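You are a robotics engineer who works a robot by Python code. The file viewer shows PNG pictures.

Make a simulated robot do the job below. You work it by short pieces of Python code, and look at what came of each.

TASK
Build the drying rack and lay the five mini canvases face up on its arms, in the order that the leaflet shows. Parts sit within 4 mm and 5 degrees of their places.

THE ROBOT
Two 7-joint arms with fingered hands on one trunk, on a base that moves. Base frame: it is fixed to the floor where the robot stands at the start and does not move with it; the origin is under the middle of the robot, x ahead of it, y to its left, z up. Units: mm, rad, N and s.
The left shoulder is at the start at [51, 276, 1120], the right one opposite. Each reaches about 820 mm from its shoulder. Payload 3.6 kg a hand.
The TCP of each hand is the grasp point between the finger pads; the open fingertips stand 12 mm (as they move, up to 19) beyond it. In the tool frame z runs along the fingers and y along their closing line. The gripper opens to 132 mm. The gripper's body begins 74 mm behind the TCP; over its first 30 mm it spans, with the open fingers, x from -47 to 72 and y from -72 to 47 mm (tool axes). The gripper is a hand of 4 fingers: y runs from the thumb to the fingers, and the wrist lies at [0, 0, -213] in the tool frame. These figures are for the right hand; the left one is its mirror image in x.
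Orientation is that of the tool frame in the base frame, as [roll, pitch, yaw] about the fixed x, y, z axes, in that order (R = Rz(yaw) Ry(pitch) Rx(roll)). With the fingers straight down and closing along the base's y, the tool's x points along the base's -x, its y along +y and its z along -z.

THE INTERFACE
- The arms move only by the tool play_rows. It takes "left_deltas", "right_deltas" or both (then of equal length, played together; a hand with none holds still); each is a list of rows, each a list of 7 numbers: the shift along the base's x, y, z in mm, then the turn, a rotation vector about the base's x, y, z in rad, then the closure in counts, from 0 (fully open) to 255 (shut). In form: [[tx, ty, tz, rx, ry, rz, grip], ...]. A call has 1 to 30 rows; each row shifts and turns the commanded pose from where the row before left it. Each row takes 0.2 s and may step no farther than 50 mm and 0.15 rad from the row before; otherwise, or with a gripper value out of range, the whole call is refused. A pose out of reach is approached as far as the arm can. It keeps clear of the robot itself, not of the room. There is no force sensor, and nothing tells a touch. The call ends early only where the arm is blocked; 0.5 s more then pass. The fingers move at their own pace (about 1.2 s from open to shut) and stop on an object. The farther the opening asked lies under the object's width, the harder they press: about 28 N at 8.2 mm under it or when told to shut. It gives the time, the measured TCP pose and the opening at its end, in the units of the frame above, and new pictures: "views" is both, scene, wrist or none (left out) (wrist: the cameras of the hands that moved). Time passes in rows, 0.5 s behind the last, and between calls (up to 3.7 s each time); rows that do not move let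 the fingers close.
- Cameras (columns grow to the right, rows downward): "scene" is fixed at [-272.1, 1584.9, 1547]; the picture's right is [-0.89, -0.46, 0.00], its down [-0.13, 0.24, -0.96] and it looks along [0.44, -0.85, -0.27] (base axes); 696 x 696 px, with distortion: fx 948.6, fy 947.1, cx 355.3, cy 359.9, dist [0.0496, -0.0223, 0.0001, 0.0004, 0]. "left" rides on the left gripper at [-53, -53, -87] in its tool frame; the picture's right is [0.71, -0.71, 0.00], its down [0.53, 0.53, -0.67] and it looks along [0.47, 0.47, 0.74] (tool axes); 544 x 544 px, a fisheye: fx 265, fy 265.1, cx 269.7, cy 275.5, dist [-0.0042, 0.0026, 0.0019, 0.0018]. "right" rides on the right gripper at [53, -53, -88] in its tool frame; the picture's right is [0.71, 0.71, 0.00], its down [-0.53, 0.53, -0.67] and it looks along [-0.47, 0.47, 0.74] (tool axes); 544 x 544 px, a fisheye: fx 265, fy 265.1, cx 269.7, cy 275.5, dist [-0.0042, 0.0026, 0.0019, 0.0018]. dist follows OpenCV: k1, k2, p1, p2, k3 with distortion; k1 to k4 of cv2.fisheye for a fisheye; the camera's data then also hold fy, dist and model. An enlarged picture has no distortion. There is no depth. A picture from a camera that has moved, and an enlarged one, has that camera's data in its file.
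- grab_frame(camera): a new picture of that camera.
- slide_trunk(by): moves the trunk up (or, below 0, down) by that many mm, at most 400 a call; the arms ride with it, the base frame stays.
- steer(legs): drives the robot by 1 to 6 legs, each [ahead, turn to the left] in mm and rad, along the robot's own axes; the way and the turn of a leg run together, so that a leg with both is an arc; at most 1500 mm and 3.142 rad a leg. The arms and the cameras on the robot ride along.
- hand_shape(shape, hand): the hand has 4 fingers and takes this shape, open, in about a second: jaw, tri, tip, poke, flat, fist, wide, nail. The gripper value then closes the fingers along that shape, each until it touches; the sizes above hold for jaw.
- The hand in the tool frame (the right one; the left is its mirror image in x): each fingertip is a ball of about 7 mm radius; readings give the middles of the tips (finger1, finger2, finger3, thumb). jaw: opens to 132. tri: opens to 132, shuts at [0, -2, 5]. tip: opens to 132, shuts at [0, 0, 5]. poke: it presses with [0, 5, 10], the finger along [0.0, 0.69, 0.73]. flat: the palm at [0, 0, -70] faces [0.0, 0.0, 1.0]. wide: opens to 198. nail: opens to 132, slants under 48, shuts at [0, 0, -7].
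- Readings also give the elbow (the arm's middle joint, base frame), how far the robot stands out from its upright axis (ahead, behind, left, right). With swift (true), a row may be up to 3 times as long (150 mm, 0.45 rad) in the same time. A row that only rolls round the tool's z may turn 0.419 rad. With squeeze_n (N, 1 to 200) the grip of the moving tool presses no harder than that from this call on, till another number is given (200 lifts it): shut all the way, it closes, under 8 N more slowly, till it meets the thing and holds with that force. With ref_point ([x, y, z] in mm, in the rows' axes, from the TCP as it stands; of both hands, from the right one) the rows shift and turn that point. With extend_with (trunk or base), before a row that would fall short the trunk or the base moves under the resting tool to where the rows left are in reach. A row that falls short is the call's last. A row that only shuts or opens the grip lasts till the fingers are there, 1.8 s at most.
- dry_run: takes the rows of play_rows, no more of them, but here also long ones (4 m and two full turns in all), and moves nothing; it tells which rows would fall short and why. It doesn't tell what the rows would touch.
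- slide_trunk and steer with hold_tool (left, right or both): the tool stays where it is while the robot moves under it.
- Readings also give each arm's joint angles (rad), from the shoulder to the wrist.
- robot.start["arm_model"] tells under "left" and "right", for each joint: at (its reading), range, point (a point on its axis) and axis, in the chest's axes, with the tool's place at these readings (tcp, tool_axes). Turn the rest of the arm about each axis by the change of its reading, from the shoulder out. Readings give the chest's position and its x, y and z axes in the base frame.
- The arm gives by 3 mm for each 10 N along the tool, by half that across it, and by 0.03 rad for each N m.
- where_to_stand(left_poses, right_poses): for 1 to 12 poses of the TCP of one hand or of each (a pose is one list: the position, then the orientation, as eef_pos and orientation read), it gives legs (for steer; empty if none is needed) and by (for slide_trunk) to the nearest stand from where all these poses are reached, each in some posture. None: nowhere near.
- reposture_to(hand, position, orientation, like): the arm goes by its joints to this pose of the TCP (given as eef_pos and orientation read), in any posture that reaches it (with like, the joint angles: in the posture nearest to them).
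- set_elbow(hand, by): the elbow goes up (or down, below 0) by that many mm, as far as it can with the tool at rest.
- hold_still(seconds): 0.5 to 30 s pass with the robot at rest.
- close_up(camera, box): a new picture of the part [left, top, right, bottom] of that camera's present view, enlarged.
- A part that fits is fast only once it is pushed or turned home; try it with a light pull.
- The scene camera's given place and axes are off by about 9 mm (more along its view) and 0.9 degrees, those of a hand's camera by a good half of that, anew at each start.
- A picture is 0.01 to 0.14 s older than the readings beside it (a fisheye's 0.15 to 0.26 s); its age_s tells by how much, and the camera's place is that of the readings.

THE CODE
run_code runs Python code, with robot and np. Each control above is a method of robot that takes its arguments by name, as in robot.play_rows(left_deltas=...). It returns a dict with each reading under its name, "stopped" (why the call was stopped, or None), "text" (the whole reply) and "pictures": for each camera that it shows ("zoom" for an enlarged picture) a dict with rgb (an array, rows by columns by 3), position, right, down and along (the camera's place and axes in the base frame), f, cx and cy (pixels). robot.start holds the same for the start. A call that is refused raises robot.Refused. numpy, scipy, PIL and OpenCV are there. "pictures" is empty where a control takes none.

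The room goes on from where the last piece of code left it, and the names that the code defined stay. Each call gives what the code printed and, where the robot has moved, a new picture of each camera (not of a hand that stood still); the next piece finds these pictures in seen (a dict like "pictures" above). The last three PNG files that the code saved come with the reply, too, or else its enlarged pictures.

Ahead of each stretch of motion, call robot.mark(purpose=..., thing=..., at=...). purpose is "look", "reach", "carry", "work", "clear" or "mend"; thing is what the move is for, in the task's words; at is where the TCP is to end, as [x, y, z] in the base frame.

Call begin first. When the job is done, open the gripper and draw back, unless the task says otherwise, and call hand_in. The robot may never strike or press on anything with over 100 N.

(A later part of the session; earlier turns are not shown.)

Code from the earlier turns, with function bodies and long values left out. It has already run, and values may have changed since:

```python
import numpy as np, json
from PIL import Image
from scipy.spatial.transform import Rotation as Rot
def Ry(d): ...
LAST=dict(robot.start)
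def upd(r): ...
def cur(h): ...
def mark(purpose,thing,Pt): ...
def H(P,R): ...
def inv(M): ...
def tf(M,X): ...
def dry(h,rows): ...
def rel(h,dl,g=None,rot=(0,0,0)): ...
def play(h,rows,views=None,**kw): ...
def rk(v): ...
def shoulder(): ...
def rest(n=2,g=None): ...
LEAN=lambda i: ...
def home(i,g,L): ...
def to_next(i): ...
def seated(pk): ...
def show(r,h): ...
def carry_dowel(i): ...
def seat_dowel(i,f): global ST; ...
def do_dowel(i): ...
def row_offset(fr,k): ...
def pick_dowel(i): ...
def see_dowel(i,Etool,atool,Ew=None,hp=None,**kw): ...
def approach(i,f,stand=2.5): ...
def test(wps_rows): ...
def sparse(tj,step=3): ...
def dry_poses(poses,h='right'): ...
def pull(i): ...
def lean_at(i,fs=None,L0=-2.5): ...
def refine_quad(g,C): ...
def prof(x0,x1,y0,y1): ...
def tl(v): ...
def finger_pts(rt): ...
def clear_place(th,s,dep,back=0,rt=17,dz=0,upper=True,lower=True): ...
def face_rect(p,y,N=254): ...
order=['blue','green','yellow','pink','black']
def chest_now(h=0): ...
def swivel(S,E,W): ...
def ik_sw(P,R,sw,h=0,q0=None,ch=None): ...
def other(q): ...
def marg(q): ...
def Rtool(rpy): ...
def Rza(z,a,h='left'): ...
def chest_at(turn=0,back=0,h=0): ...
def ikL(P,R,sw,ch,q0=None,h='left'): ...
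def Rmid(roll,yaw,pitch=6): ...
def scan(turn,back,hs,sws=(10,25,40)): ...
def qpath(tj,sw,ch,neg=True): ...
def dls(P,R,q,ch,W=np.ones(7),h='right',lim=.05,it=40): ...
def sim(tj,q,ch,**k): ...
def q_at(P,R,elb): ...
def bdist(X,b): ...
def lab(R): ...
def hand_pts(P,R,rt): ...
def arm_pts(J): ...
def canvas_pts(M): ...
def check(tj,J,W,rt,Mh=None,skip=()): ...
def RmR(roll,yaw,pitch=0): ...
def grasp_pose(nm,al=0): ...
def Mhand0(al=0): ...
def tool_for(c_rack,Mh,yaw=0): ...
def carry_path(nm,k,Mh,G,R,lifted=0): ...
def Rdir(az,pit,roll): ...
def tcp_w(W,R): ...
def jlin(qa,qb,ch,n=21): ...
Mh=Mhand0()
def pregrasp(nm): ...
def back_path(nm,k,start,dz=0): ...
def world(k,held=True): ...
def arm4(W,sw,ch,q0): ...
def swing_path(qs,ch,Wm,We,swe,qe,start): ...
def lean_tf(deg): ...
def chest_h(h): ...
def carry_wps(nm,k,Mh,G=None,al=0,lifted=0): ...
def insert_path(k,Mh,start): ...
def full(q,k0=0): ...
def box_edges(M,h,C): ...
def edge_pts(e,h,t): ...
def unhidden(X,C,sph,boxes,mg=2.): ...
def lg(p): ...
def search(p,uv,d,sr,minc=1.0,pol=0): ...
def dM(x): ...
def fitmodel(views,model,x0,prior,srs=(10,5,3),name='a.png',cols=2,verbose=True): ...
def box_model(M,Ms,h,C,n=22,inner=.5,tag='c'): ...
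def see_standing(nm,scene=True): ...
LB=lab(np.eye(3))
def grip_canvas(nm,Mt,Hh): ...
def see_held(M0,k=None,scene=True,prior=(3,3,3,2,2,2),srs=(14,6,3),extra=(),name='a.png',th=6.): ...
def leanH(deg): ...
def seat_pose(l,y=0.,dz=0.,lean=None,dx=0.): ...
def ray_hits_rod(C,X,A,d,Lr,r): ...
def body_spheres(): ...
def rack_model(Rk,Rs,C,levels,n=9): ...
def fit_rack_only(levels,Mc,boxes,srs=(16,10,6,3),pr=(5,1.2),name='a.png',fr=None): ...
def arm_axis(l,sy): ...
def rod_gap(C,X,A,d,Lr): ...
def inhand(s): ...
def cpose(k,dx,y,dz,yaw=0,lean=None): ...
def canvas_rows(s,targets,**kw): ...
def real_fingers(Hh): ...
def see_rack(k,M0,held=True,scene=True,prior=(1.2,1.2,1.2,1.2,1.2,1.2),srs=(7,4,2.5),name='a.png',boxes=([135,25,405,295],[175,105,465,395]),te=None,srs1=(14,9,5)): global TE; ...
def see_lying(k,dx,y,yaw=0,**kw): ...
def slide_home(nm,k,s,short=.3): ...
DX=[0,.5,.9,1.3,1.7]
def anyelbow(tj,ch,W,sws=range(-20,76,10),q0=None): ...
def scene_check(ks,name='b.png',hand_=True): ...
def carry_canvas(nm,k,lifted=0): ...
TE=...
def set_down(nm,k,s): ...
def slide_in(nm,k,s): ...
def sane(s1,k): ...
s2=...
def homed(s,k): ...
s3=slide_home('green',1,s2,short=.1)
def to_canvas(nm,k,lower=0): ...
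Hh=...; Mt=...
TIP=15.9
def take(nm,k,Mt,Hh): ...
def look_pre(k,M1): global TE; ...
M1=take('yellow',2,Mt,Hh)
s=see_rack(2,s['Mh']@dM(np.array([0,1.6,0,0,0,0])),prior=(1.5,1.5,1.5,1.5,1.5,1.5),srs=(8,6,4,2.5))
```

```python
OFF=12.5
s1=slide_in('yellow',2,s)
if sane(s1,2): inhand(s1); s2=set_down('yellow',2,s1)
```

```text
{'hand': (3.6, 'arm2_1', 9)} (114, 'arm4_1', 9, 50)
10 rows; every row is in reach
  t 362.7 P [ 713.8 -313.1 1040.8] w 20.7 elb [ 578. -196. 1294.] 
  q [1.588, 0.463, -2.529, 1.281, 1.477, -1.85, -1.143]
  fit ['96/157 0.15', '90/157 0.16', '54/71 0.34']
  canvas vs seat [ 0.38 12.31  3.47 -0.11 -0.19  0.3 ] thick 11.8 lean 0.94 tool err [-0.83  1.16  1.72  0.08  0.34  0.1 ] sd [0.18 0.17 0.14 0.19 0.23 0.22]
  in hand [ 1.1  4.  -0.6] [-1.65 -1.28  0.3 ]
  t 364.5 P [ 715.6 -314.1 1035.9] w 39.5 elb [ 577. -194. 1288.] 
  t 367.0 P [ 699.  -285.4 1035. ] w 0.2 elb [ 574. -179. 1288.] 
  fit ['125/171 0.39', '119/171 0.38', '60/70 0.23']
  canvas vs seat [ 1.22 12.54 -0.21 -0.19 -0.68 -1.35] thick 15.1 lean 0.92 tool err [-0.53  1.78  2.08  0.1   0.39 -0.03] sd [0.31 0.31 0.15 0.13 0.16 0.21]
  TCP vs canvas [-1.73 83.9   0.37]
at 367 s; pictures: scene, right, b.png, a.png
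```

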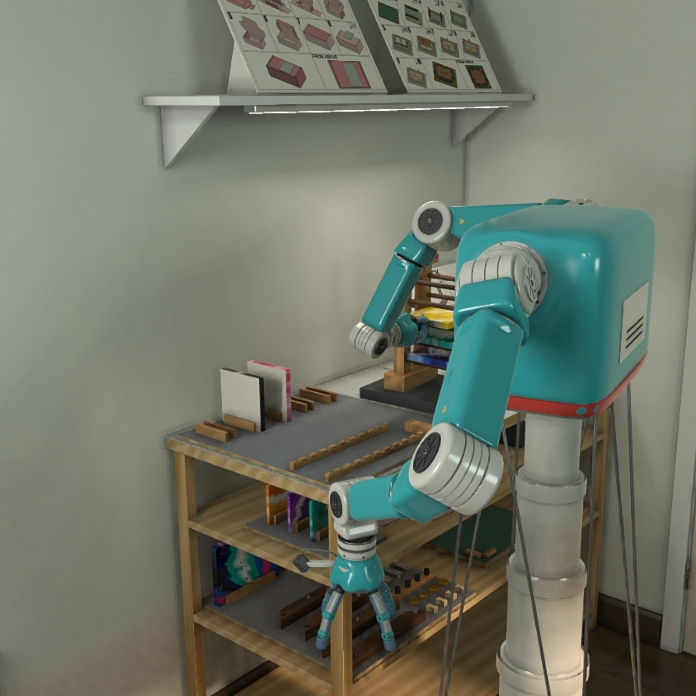

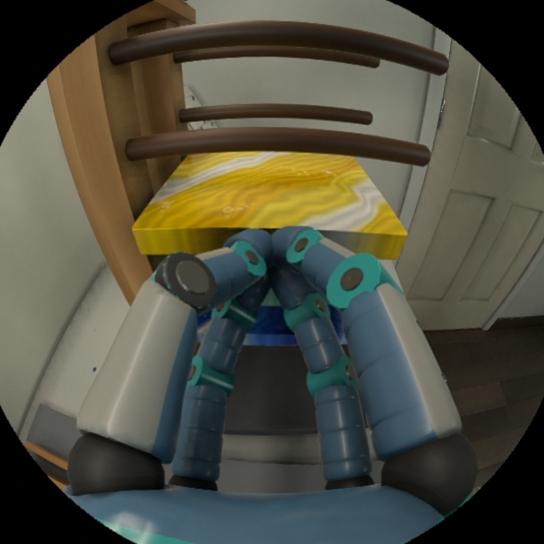

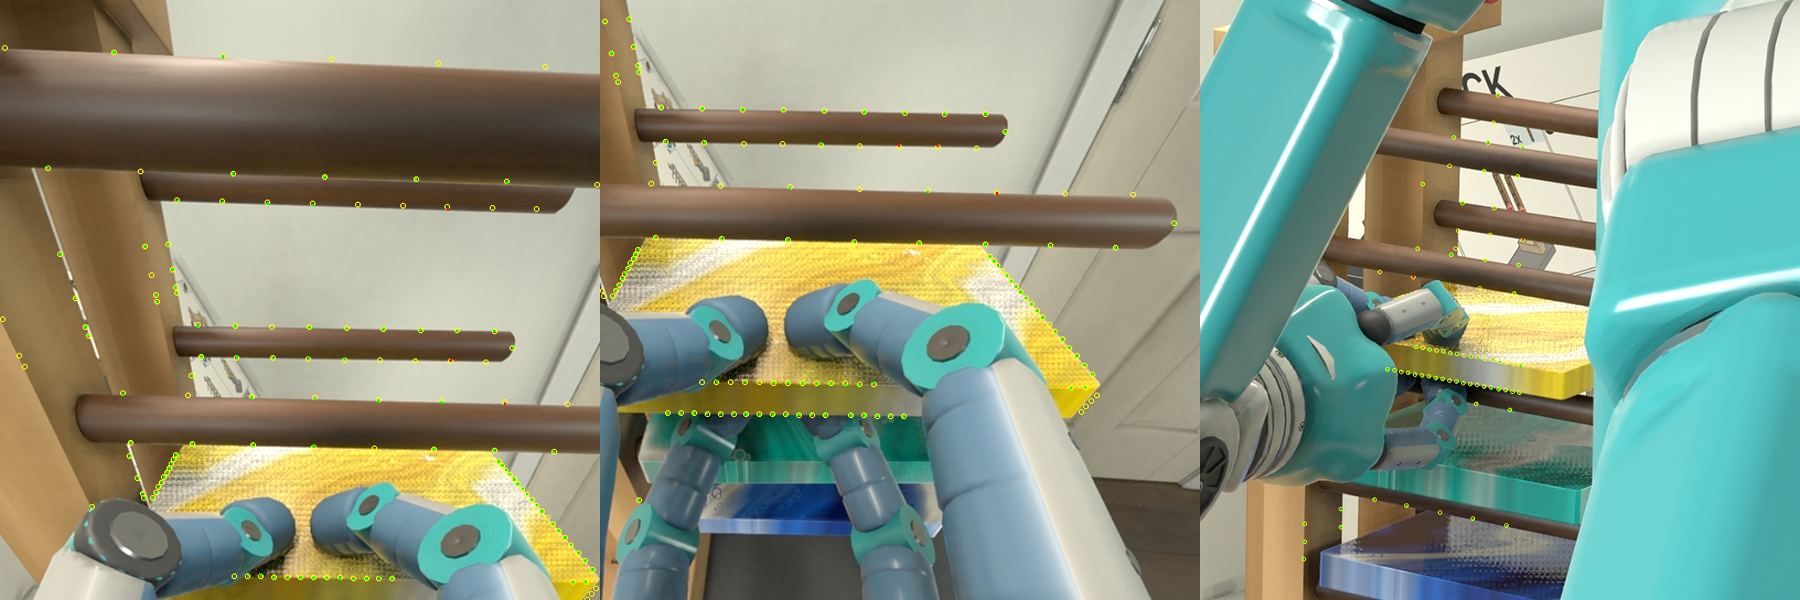

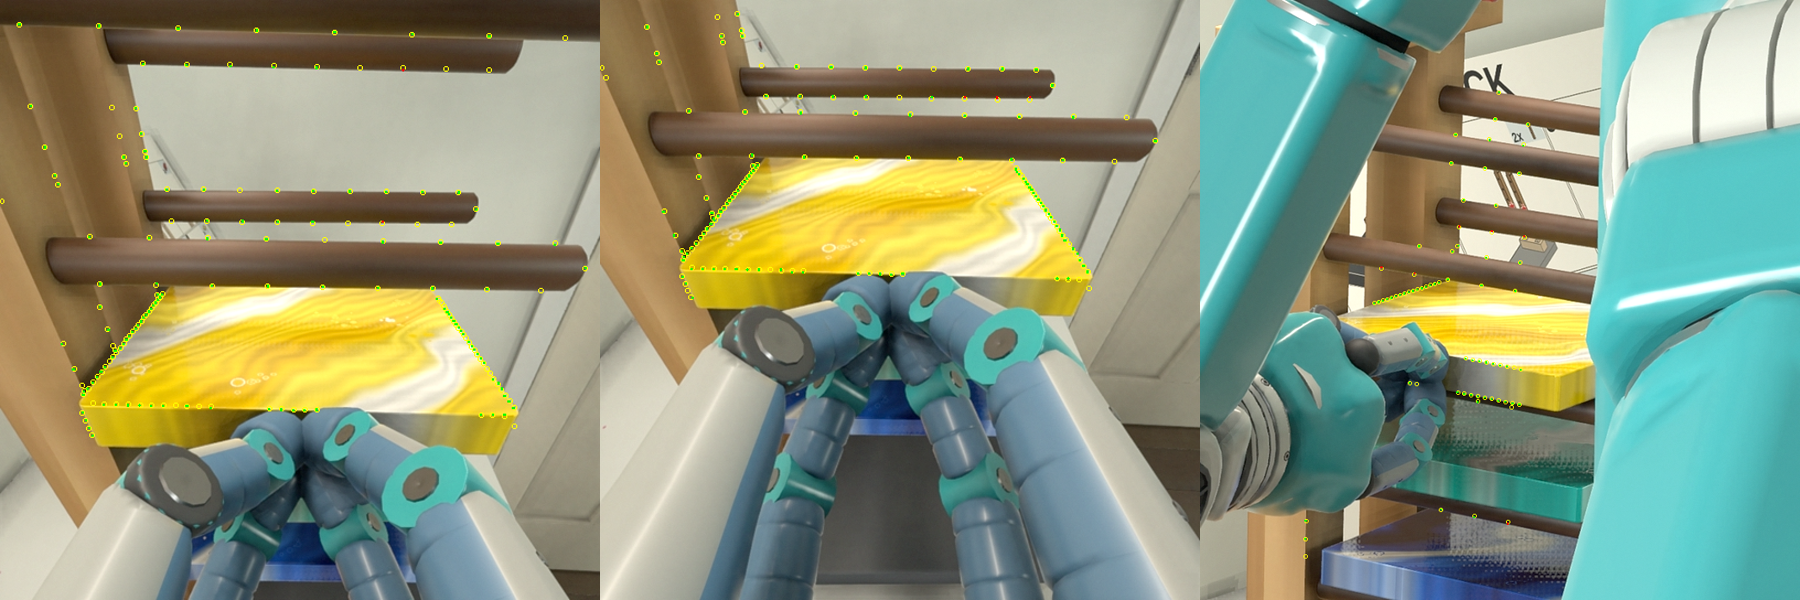

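```python
s3=slide_home('yellow',2,s2,short=.0); print(homed(s3,2))
GZ=32; Mh=Mhand0(); OFF=10.
G,Rg=grasp_pose('pink'); print(np.linalg.norm(G+[2,0,0]-213*Rg[:,2]-shoulder()))
rb,tb=back_path('pink',2,cur('right')); t1=carry_path('pink',3,Mh,G,Rg)[1]; t2=insert_path(3,Mh,t1[-1])[1]
dry_poses(tb[3::4]+[pregrasp('pink'),(G+[4,0,-2],Rg)]+t1[2::2]+t1[-1:]+t2[2::3]+t2[-1:]+[(rk([-89,78,236]),t2[-1][1])])
print(check(t1+t2,None,world(3),15),check(t2[-1:],None,world(3),27),check(t1[3:]+t2[:-3],None,world(3),16,Mh)['canvas'])
print({n:round(float((bdist(hand_pts(*t2[-1],27)[0],b)-hand_pts(*t2[-1],27)[1]).min()),1) for n,b in world(3).items() if n in('post1','cap','arm3_1','arm4_1','in_yellow','peg1')})
```

```text
slide 17.0
  t 368.5 P [ 701.7 -301.7 1036.1] w 0.2 elb [ 577. -190. 1290.] 
  fit ['107/150 0.28', '98/150 0.28', '43/55 0.31']
  canvas vs seat [ 0.34  0.55 -0.37 -0.36 -0.58 -1.61] thick 15.2 lean 0.91 tool err [-0.7   2.7   1.76  0.11  0.39  0.18] sd [0.28 0.24 0.17 0.13 0.15 0.22]
  TCP vs canvas [ 0.22 79.31  0.81]
True
591.636670921386
25 rows; every row is in reach
{'hand': (4.5, 'arm3_1', 33)} {'hand': (4.5, 'arm3_1', 0)} (7.2, 'arm3_1', 27)
{'cap': 30.4, 'post1': 8.2, 'peg1': 51.8, 'arm3_1': 4.5, 'arm4_1': 9.8, 'in_yellow': 9.8}
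at 369 s; pictures: scene, right, a.png
```

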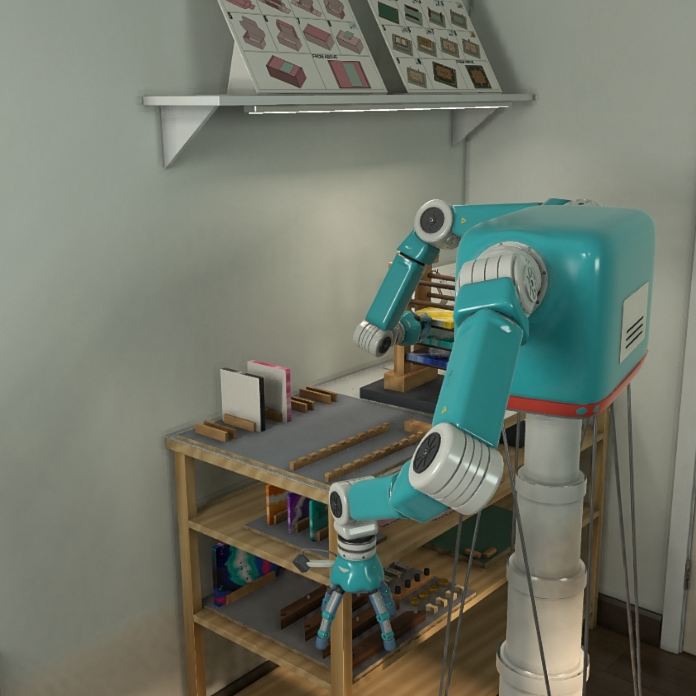

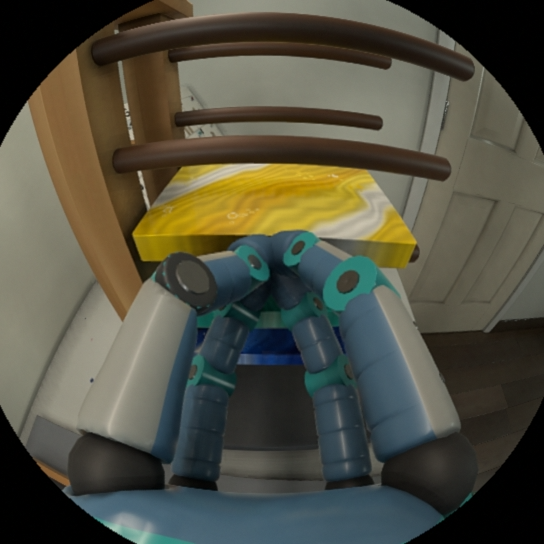

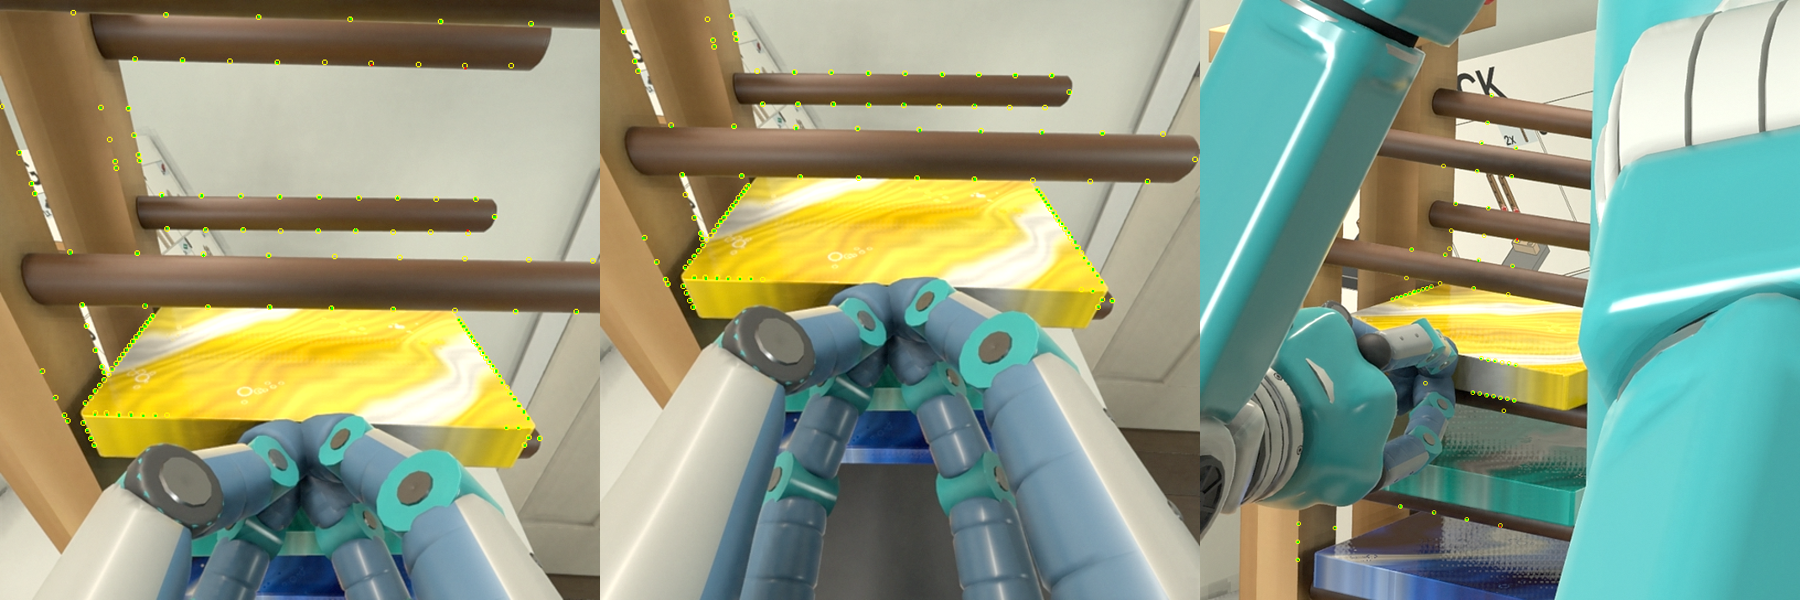

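```python
if to_canvas('pink',3):
    Mt,Hh,x=see_standing('pink'); print(LB.T@Mt[:3,3],LB.T@Mh[:3,3], np.degrees(Rot.from_matrix(Mt[:3,:3]@Mh[:3,:3].T).as_rotvec())@LB)
    scene_check([0,1,2])
```

```text
{'hand': (26.6, 'pink', 20)} (35, 'rail2', 22, 70)
24 rows; every row is in reach
  t 373.4 P [828.1   3.9 923.6] w 48.9 elb [ 537. -156. 1157.] 
  q [1.197, 0.215, -2.173, 0.977, -0.08, -1.398, 0.176]
  fit ['41/53 0.68', '84/96 0.31']
  canvas dx [-0.16 -1.92 -0.41  0.48 -0.09  0.03] half thickness 7.29 hand-view shift [ 2.   0.7 -0.7] sd [0.29 0.69 0.69 0.13 0.15 0.11 0.09]
[-31.35  -0.56 104.14] [-32.  -0.  58.] [0.54 0.23 0.14]
  fit ['25/31 0.22']
   blue vs seat [-0.05 -1.51 -0.56  0.06 -0.57 -0.35] sd [2.   1.22 0.32 0.19 0.35 1.16] lean 0.92 shift [-0.   0.1 -0.4]
  fit ['17/19 0.32']
   green vs seat [-0.02 -1.2  -0.58  0.05 -0.4   0.43] sd [2.   1.38 0.32 0.19 0.37 1.35] lean 0.92 shift [-0.   0.2 -0.5]
  fit ['5/11 0.49']
   yellow vs seat [ 0.   0.  -0.7  0.  -0.5  0. ] sd [2.   2.   0.35 0.2  0.4  1.5 ] lean 0.9 shift [ 0.1  0.2 -0.2]
at 373 s; pictures: scene, right, a.png, b.png
```

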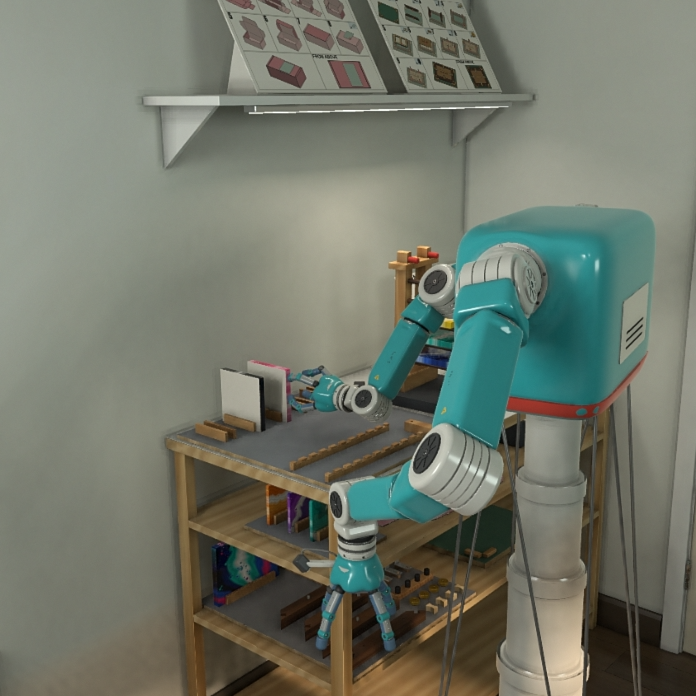

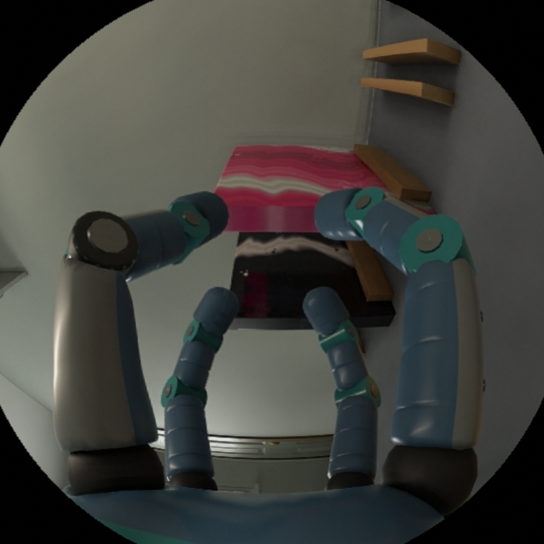

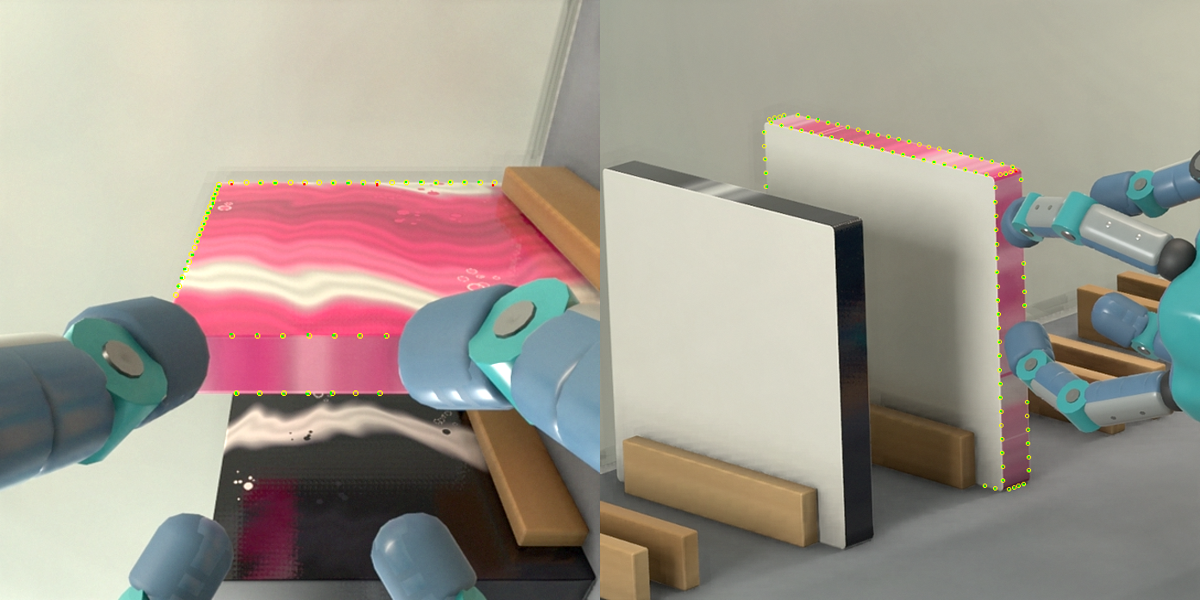

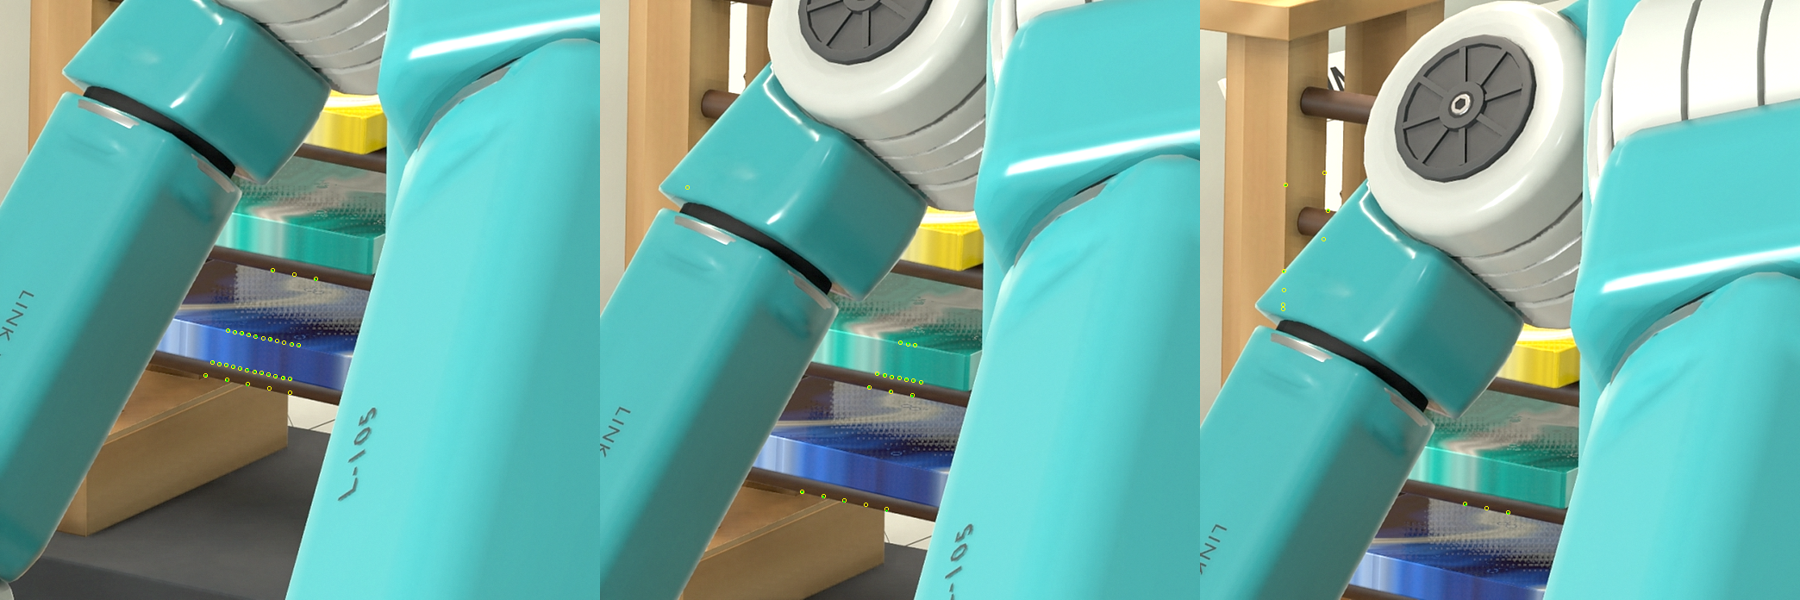

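```python
Mt2=Mt.copy(); Mt2[2,3]-=1.2
M1=take('pink',3,Mt2,Hh)
def look_pre(k,M1):
    global TE
    best=None
    for dy in(0.5,3):
        TE=np.array([-1.3,1.6,2,0,0,0.]); print(' start',dy); s=see_rack(k,Mh@dM(np.array([-.5,dy,-.5,-1.3,-1.3,0])),prior=(1.8,1.8,1.5,1.5,1.8,1.5),srs=(10,6,4,2.5),name='a.png' if dy<1 else 'c.png'); inhand(s); best=(best or [])+[s]
    return best
if M1 is not None and carry_canvas('pink',3) is not None: ss=look_pre(3,M1)
```

```text
t 376.7 P [873.4   3.3 924.6] w 22.6 elb [ 523. -141. 1138.] 
  tips [[14.8, -0.4, 4.1], [-0.7, 13.0, 4.1], [-13.0, 0.4, 2.3], [0.1, -13.7, 3.0]]
  fit ['71/103 0.34', '118/137 0.31']
  in hand vs plan (canvas axes): shift [ 2.6  2.7 -1.1] turn [-0.66 -0.59  1.  ] thick 11.5 scene shift [-1.1 -1.3 -0.8] sd [0.22 0.47 0.36 0.14 0.12 0.09]
   {'hand': (43.4, 'black', 0)} (40, 'rail2', 0, 70) (32.9, 'arm3_1', 21)
25 rows; every row is in reach
17 rows; every row is in reach
  t 382.6 P [ 685.1 -166.4 1097.5] w 22.5 elb [ 553. -109. 1332.] 
  q [1.768, 0.227, -2.419, 1.337, 1.634, -2.021, -1.136] [[14.0, 0.2, 4.0], [-0.7, 13.0, 4.1], [-12.6, -0.4, 2.8], [0.1, -13.7, 3.0]]
 start 0.5
  fit ['127/199 0.25', '154/199 0.25', '120/157 0.31']
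  canvas vs seat [-25.02 157.61  12.56  -1.3    0.06   7.82] thick 11.5 lean 0.91 tool err [-0.68  2.24  1.76 -0.18  0.3  -0.06] sd [0.1  0.16 0.1  0.06 0.1  0.11]
  in hand [2.3 3.  0.1] [-1.61 -1.48  1.56]
 start 3
  fit ['126/199 0.25', '160/199 0.24', '129/158 0.25']
  canvas vs seat [-25.18 157.97  12.65  -1.31   0.06   7.84] thick 11.5 lean 0.9 tool err [-0.85  2.52  1.82 -0.19  0.31 -0.04] sd [0.1  0.14 0.1  0.05 0.1  0.11]
  in hand [2.3 3.1 0.1] [-1.62 -1.48  1.55]
at 383 s; pictures: scene, right, b.png, a.png, c.png
```

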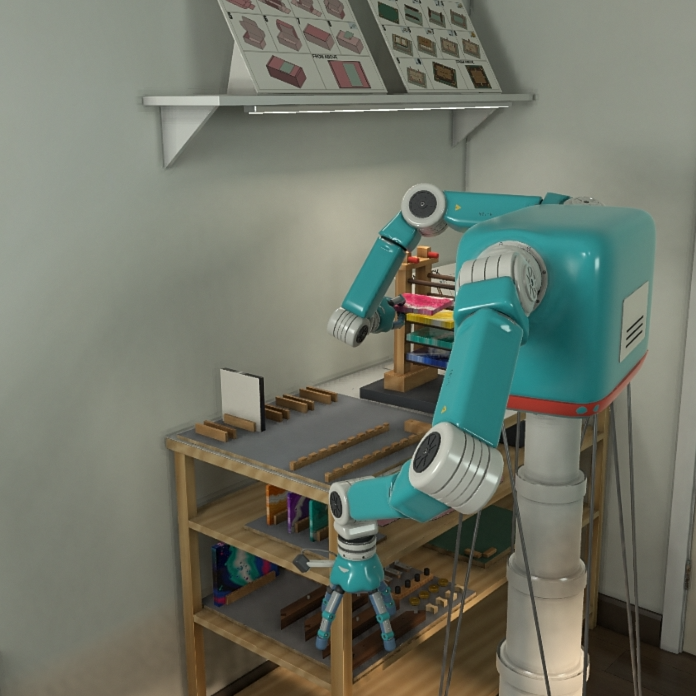

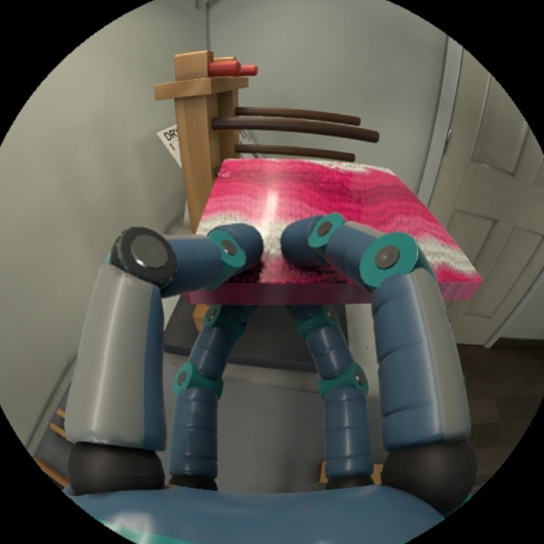

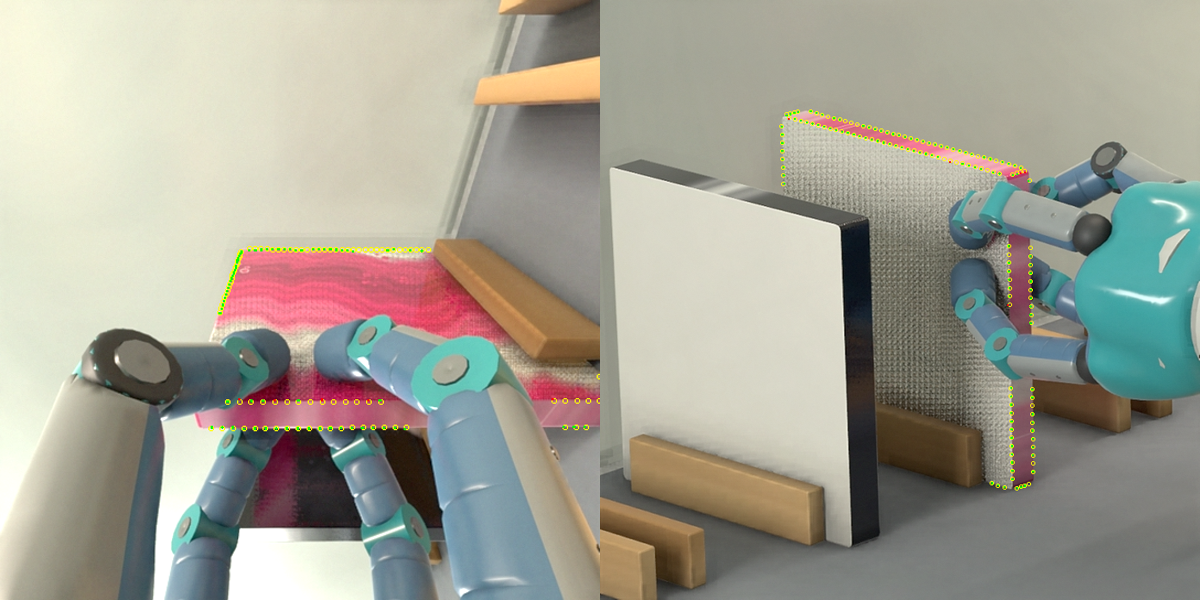

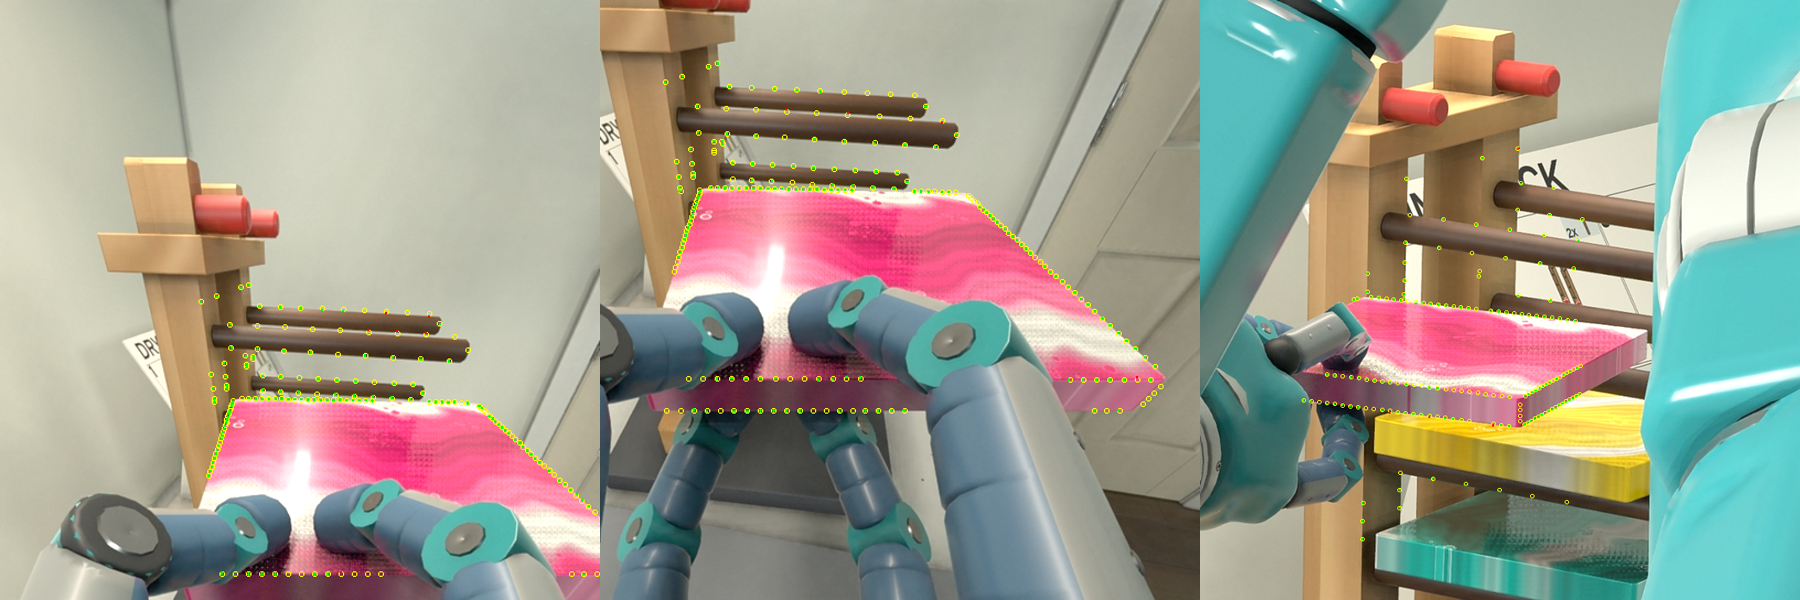

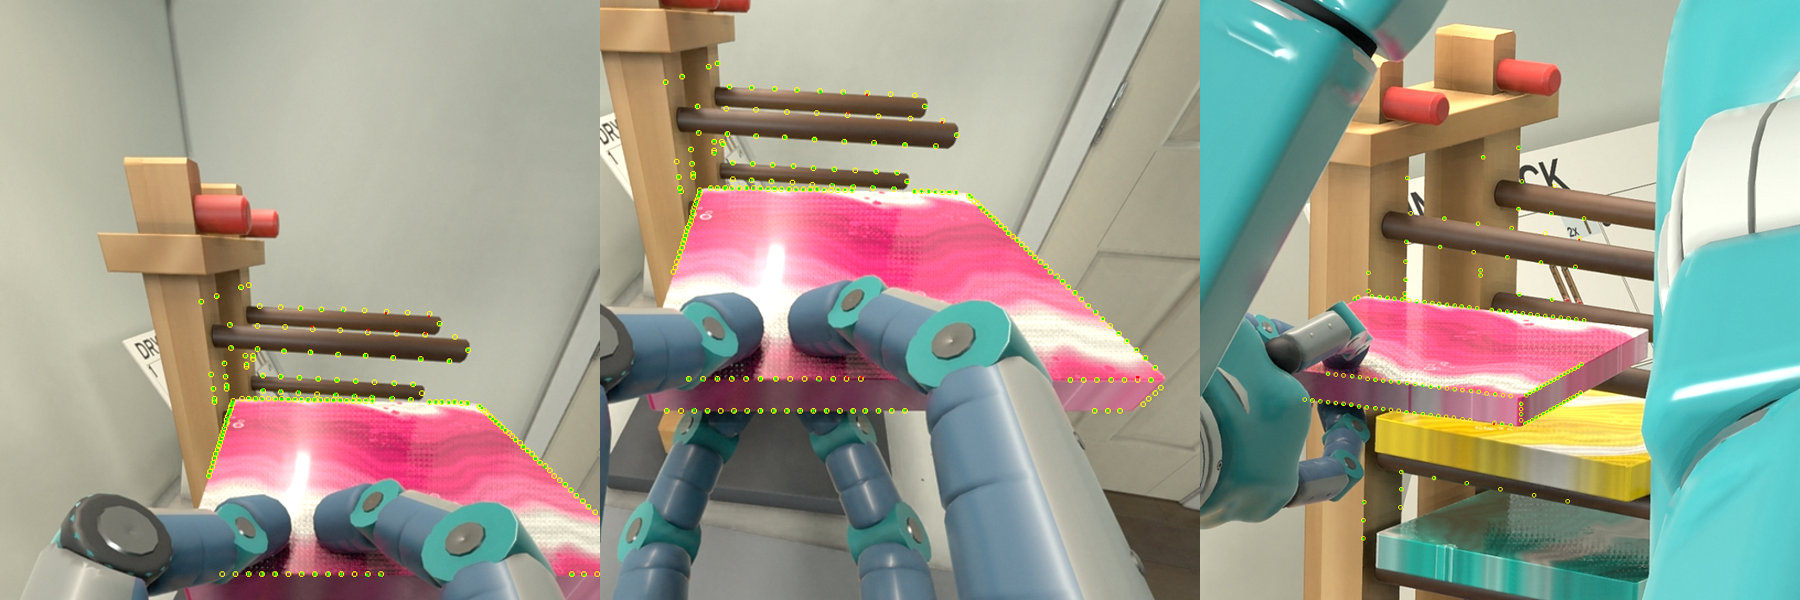

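```python
s=ss[1]; OFF=12.5; YAWC=.7
def set_down(nm,k,s):
    Mc=cpose(k,DX[k]+.2,OFF,-.6,YAWC,s['lean'])@H(np.zeros(3),Ry(-.4)); rows,tj=canvas_rows(s,[Mc],vmax=4,acc=3,vend=2); P,R=tj[-1]
    r=play('right',rows+[rel('right',[0,0,0],g=180)],views='none')
    if r.get('bad'): return None
    Pp=tf(Mc,[0,63.5+TIP+4,0]); mark('work',nm+' canvas slid home',tf(Mc,[0,63.5+TIP-OFF,0])); d=Pp-P; dy=Mc[:3,1]*(d@Mc[:3,1]); dr=d-dy
    rows=[rel('right',dy*.35,g=180),rel('right',dy*.45+dr*.3,g=180),rel('right',dy*.2+dr*.45,g=190),rel('right',dr*.25,g=210),rel('right',[0,0,0],g=255)]
    r=play('right',rows,views='none')
    return see_lying(k,DX[k],OFF)
s1=slide_in('pink',3,s)
if sane(s1,3): inhand(s1); s2=set_down('pink',3,s1)
```

```text
{'hand': (3.6, 'arm3_1', 9)} (141, 'cap', 9, 60)
10 rows; every row is in reach
  t 385.5 P [ 727.8 -312.6 1089.3] w 21.7 elb [ 577. -190. 1333.] 
  q [1.702, 0.485, -2.571, 1.299, 1.529, -1.845, -1.227]
  fit ['55/117 0.41', '87/117 0.34', '67/77 0.36']
  canvas vs seat [ 0.08 11.65  4.24 -0.39 -0.52  0.48] thick 11.8 lean 0.95 tool err [ 1.07  1.27  1.51 -0.33  0.27  0.57] sd [0.16 0.17 0.2  0.23 0.22 0.22]
  in hand [2.1 3.2 0. ] [-1.58 -1.85  1.62]
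  t 387.5 P [ 730.9 -311.1 1086. ] w 38.9 elb [ 577. -200. 1331.] 
  t 390.0 P [ 696.9 -284.9 1085.2] w 0.0 elb [ 576. -190. 1333.] 
  fit ['111/128 0.34', '110/128 0.29', '46/61 0.26']
  canvas vs seat [ 0.11 13.34  0.18 -0.   -0.47 -0.41] thick 15.3 lean 0.92 tool err [-1.26  2.06  2.12 -0.21  0.53  0.28] sd [0.37 0.34 0.16 0.12 0.17 0.24]
  TCP vs canvas [-1.08 82.91 -0.13]
at 390 s; pictures: scene, right, b.png, a.png
```

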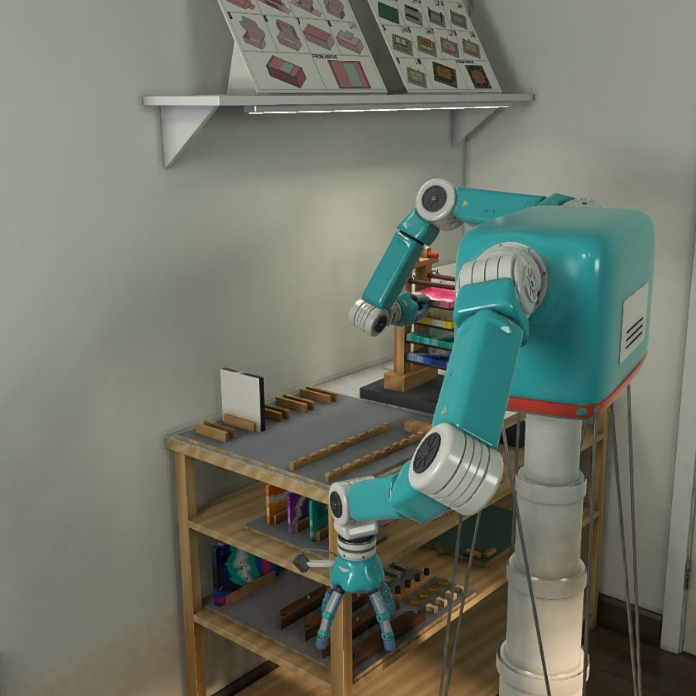

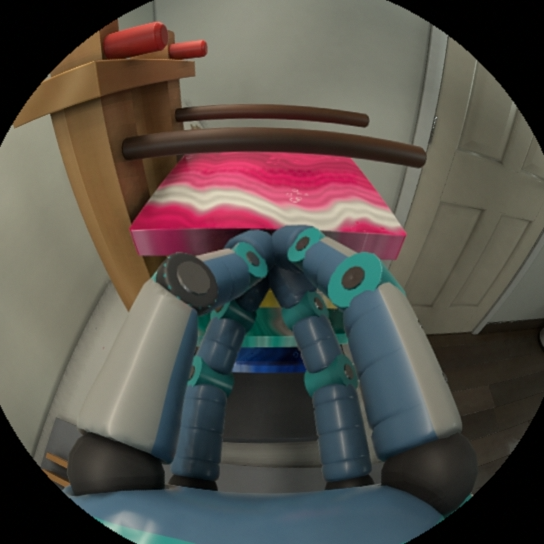

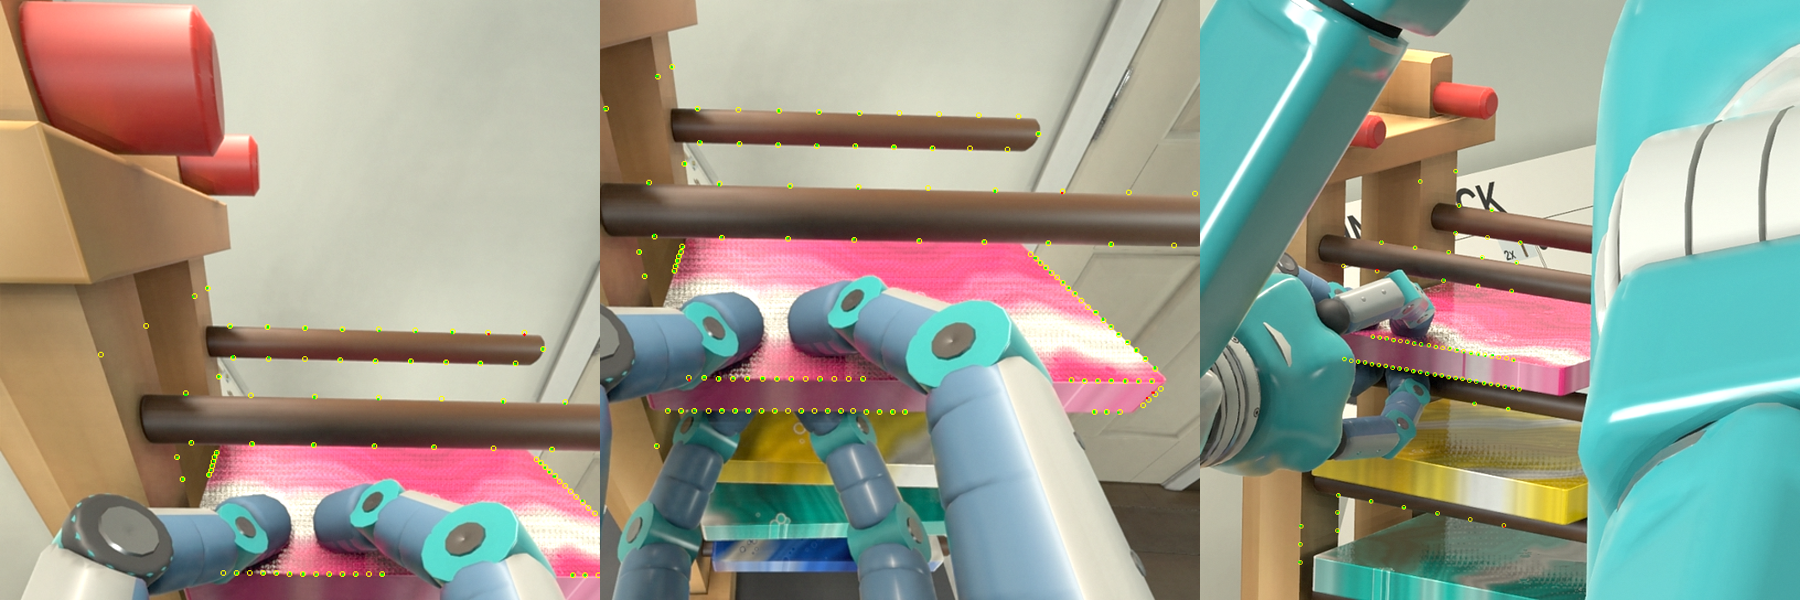

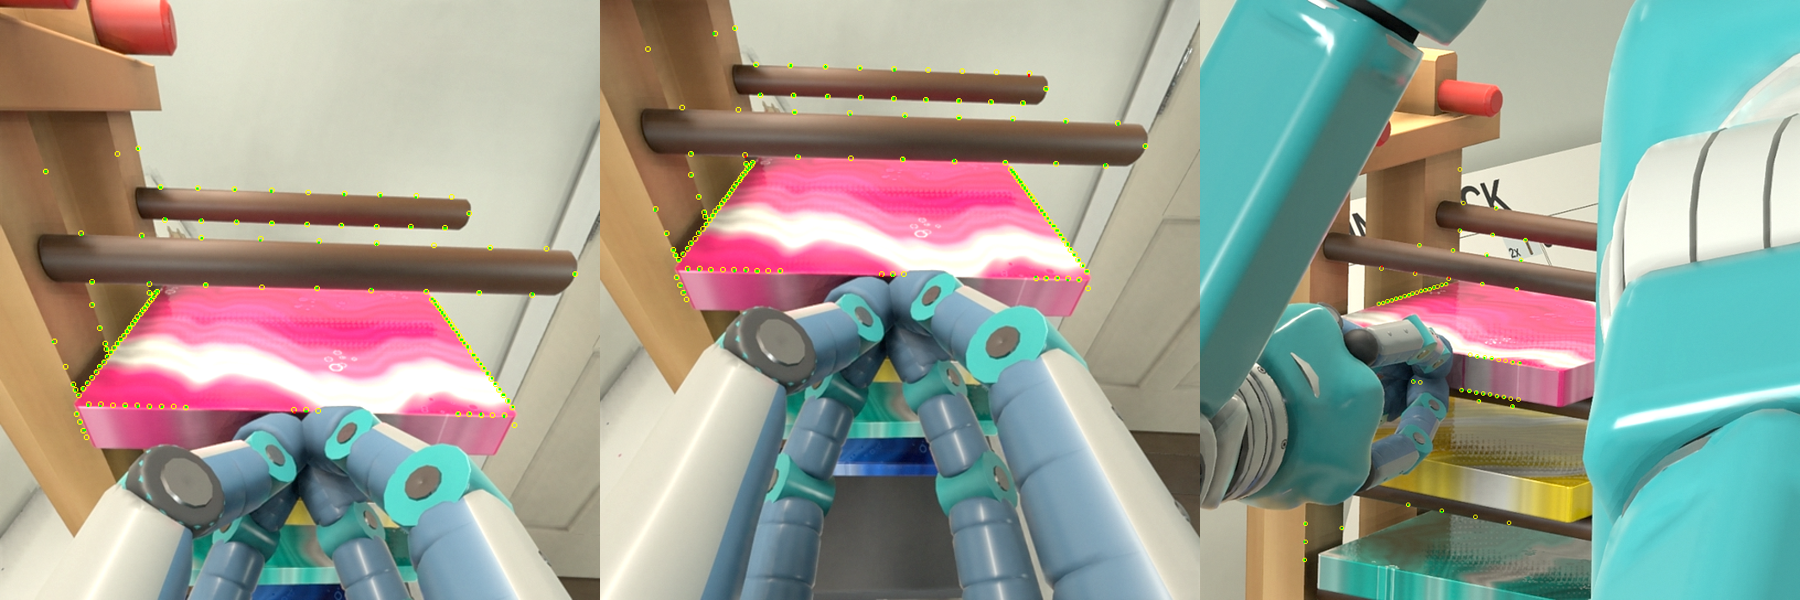

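```python
s3=slide_home('pink',3,s2,short=.0); Image.open('a.png').save('c.png'); print(homed(s3,3))
GZ=12; Mh=Mhand0(); OFF=10.
if homed(s3,3) and to_canvas('black',4,115):
    Pg,Rg=pregrasp('black'); print(anyelbow([(Pg,Rg),grasp_pose('black')],chest_h(145),world(4),range(-30,76,10)))
    scene_check([0,1,2,3])
    r=upd(robot.slide_trunk(by=float(Pg[2]+4-cur('right')[0][2]))); show(r,'right'); print(r['stopped'],LAST['right_joint angles'],shoulder().round())
    Mt,Hh,x=see_standing('black'); print(LB.T@Mt[:3,3],LB.T@Mh[:3,3], np.degrees(Rot.from_matrix(Mt[:3,:3]@Mh[:3,:3].T).as_rotvec())@LB)
```

```text
slide 16.8
  t 391.6 P [ 698.2 -302.3 1083.1] w 0.0 elb [ 578. -202. 1335.] 
  fit ['96/119 0.49', '91/119 0.46', '39/52 0.28']
  canvas vs seat [-0.23  0.13 -0.14 -0.09 -0.41 -0.75] thick 15.5 lean 0.94 tool err [-0.75  1.59  2.77 -0.29  0.51  0.26] sd [0.36 0.33 0.17 0.14 0.17 0.26]
  TCP vs canvas [-0.14 79.04 -0.49]
True
   {'hand': (46.4, 'black', 20)} (81, 'arm4_1', 13, -10)
24 rows; every row is in reach
  t 396.8 P [ 828.4   88.6 1020.3] w 48.7 elb [ 545.  -99. 1234.] 
  q [1.48, 0.126, -2.19, 1.089, 0.194, -1.428, 0.079]
(11, 'rail2', 1, 70)
  fit ['92/115 0.27']
   blue vs seat [-1.24 -1.24 -0.65 -0.   -0.77 -0.53] sd [0.69 1.07 0.31 0.18 0.2  0.54] lean 0.92 shift [ 0.1  0.1 -0.1]
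  fit ['104/136 0.32']
   green vs seat [ 0.5  -0.42 -0.62 -0.05 -0.72  1.33] sd [0.7  1.1  0.3  0.18 0.17 0.47] lean 0.93 shift [ 0.1  0.1 -0.1]
  fit ['102/109 0.14']
   yellow vs seat [ 1.05  0.09 -0.63  0.03 -0.79 -1.29] sd [0.91 1.17 0.29 0.18 0.23 0.71] lean 0.94 shift [ 0.1  0.2 -0.2]
  fit ['41/55 0.31']
   pink vs seat [-0.02 -0.44 -0.65  0.02 -0.63 -0.48] sd [2.   1.32 0.31 0.19 0.32 1.18] lean 0.92 shift [ 0.   0.1 -0.1]
  t 398.8 P [827.8  87.8 911. ] w 48.7 elb [ 536. -163. 1036.] 
None [1.131, 0.251, -1.529, 1.115, -0.408, -1.396, -0.358] [ 268. -222. 1192.]
  fit ['46/49 0.34', '104/113 0.18']
  canvas dx [ 0.27 -0.52 -0.61  0.37 -0.02  0.09] half thickness 7.22 hand-view shift [-0.  -0.1  2. ] sd [0.29 0.7  0.64 0.08 0.1  0.09 0.08]
[-16.22  -0.78 100.12] [-12.  -0.  58.] [ 0.21 -0.16  0.11]
at 399 s; pictures: scene, right, left, c.png, b.png, a.png
```

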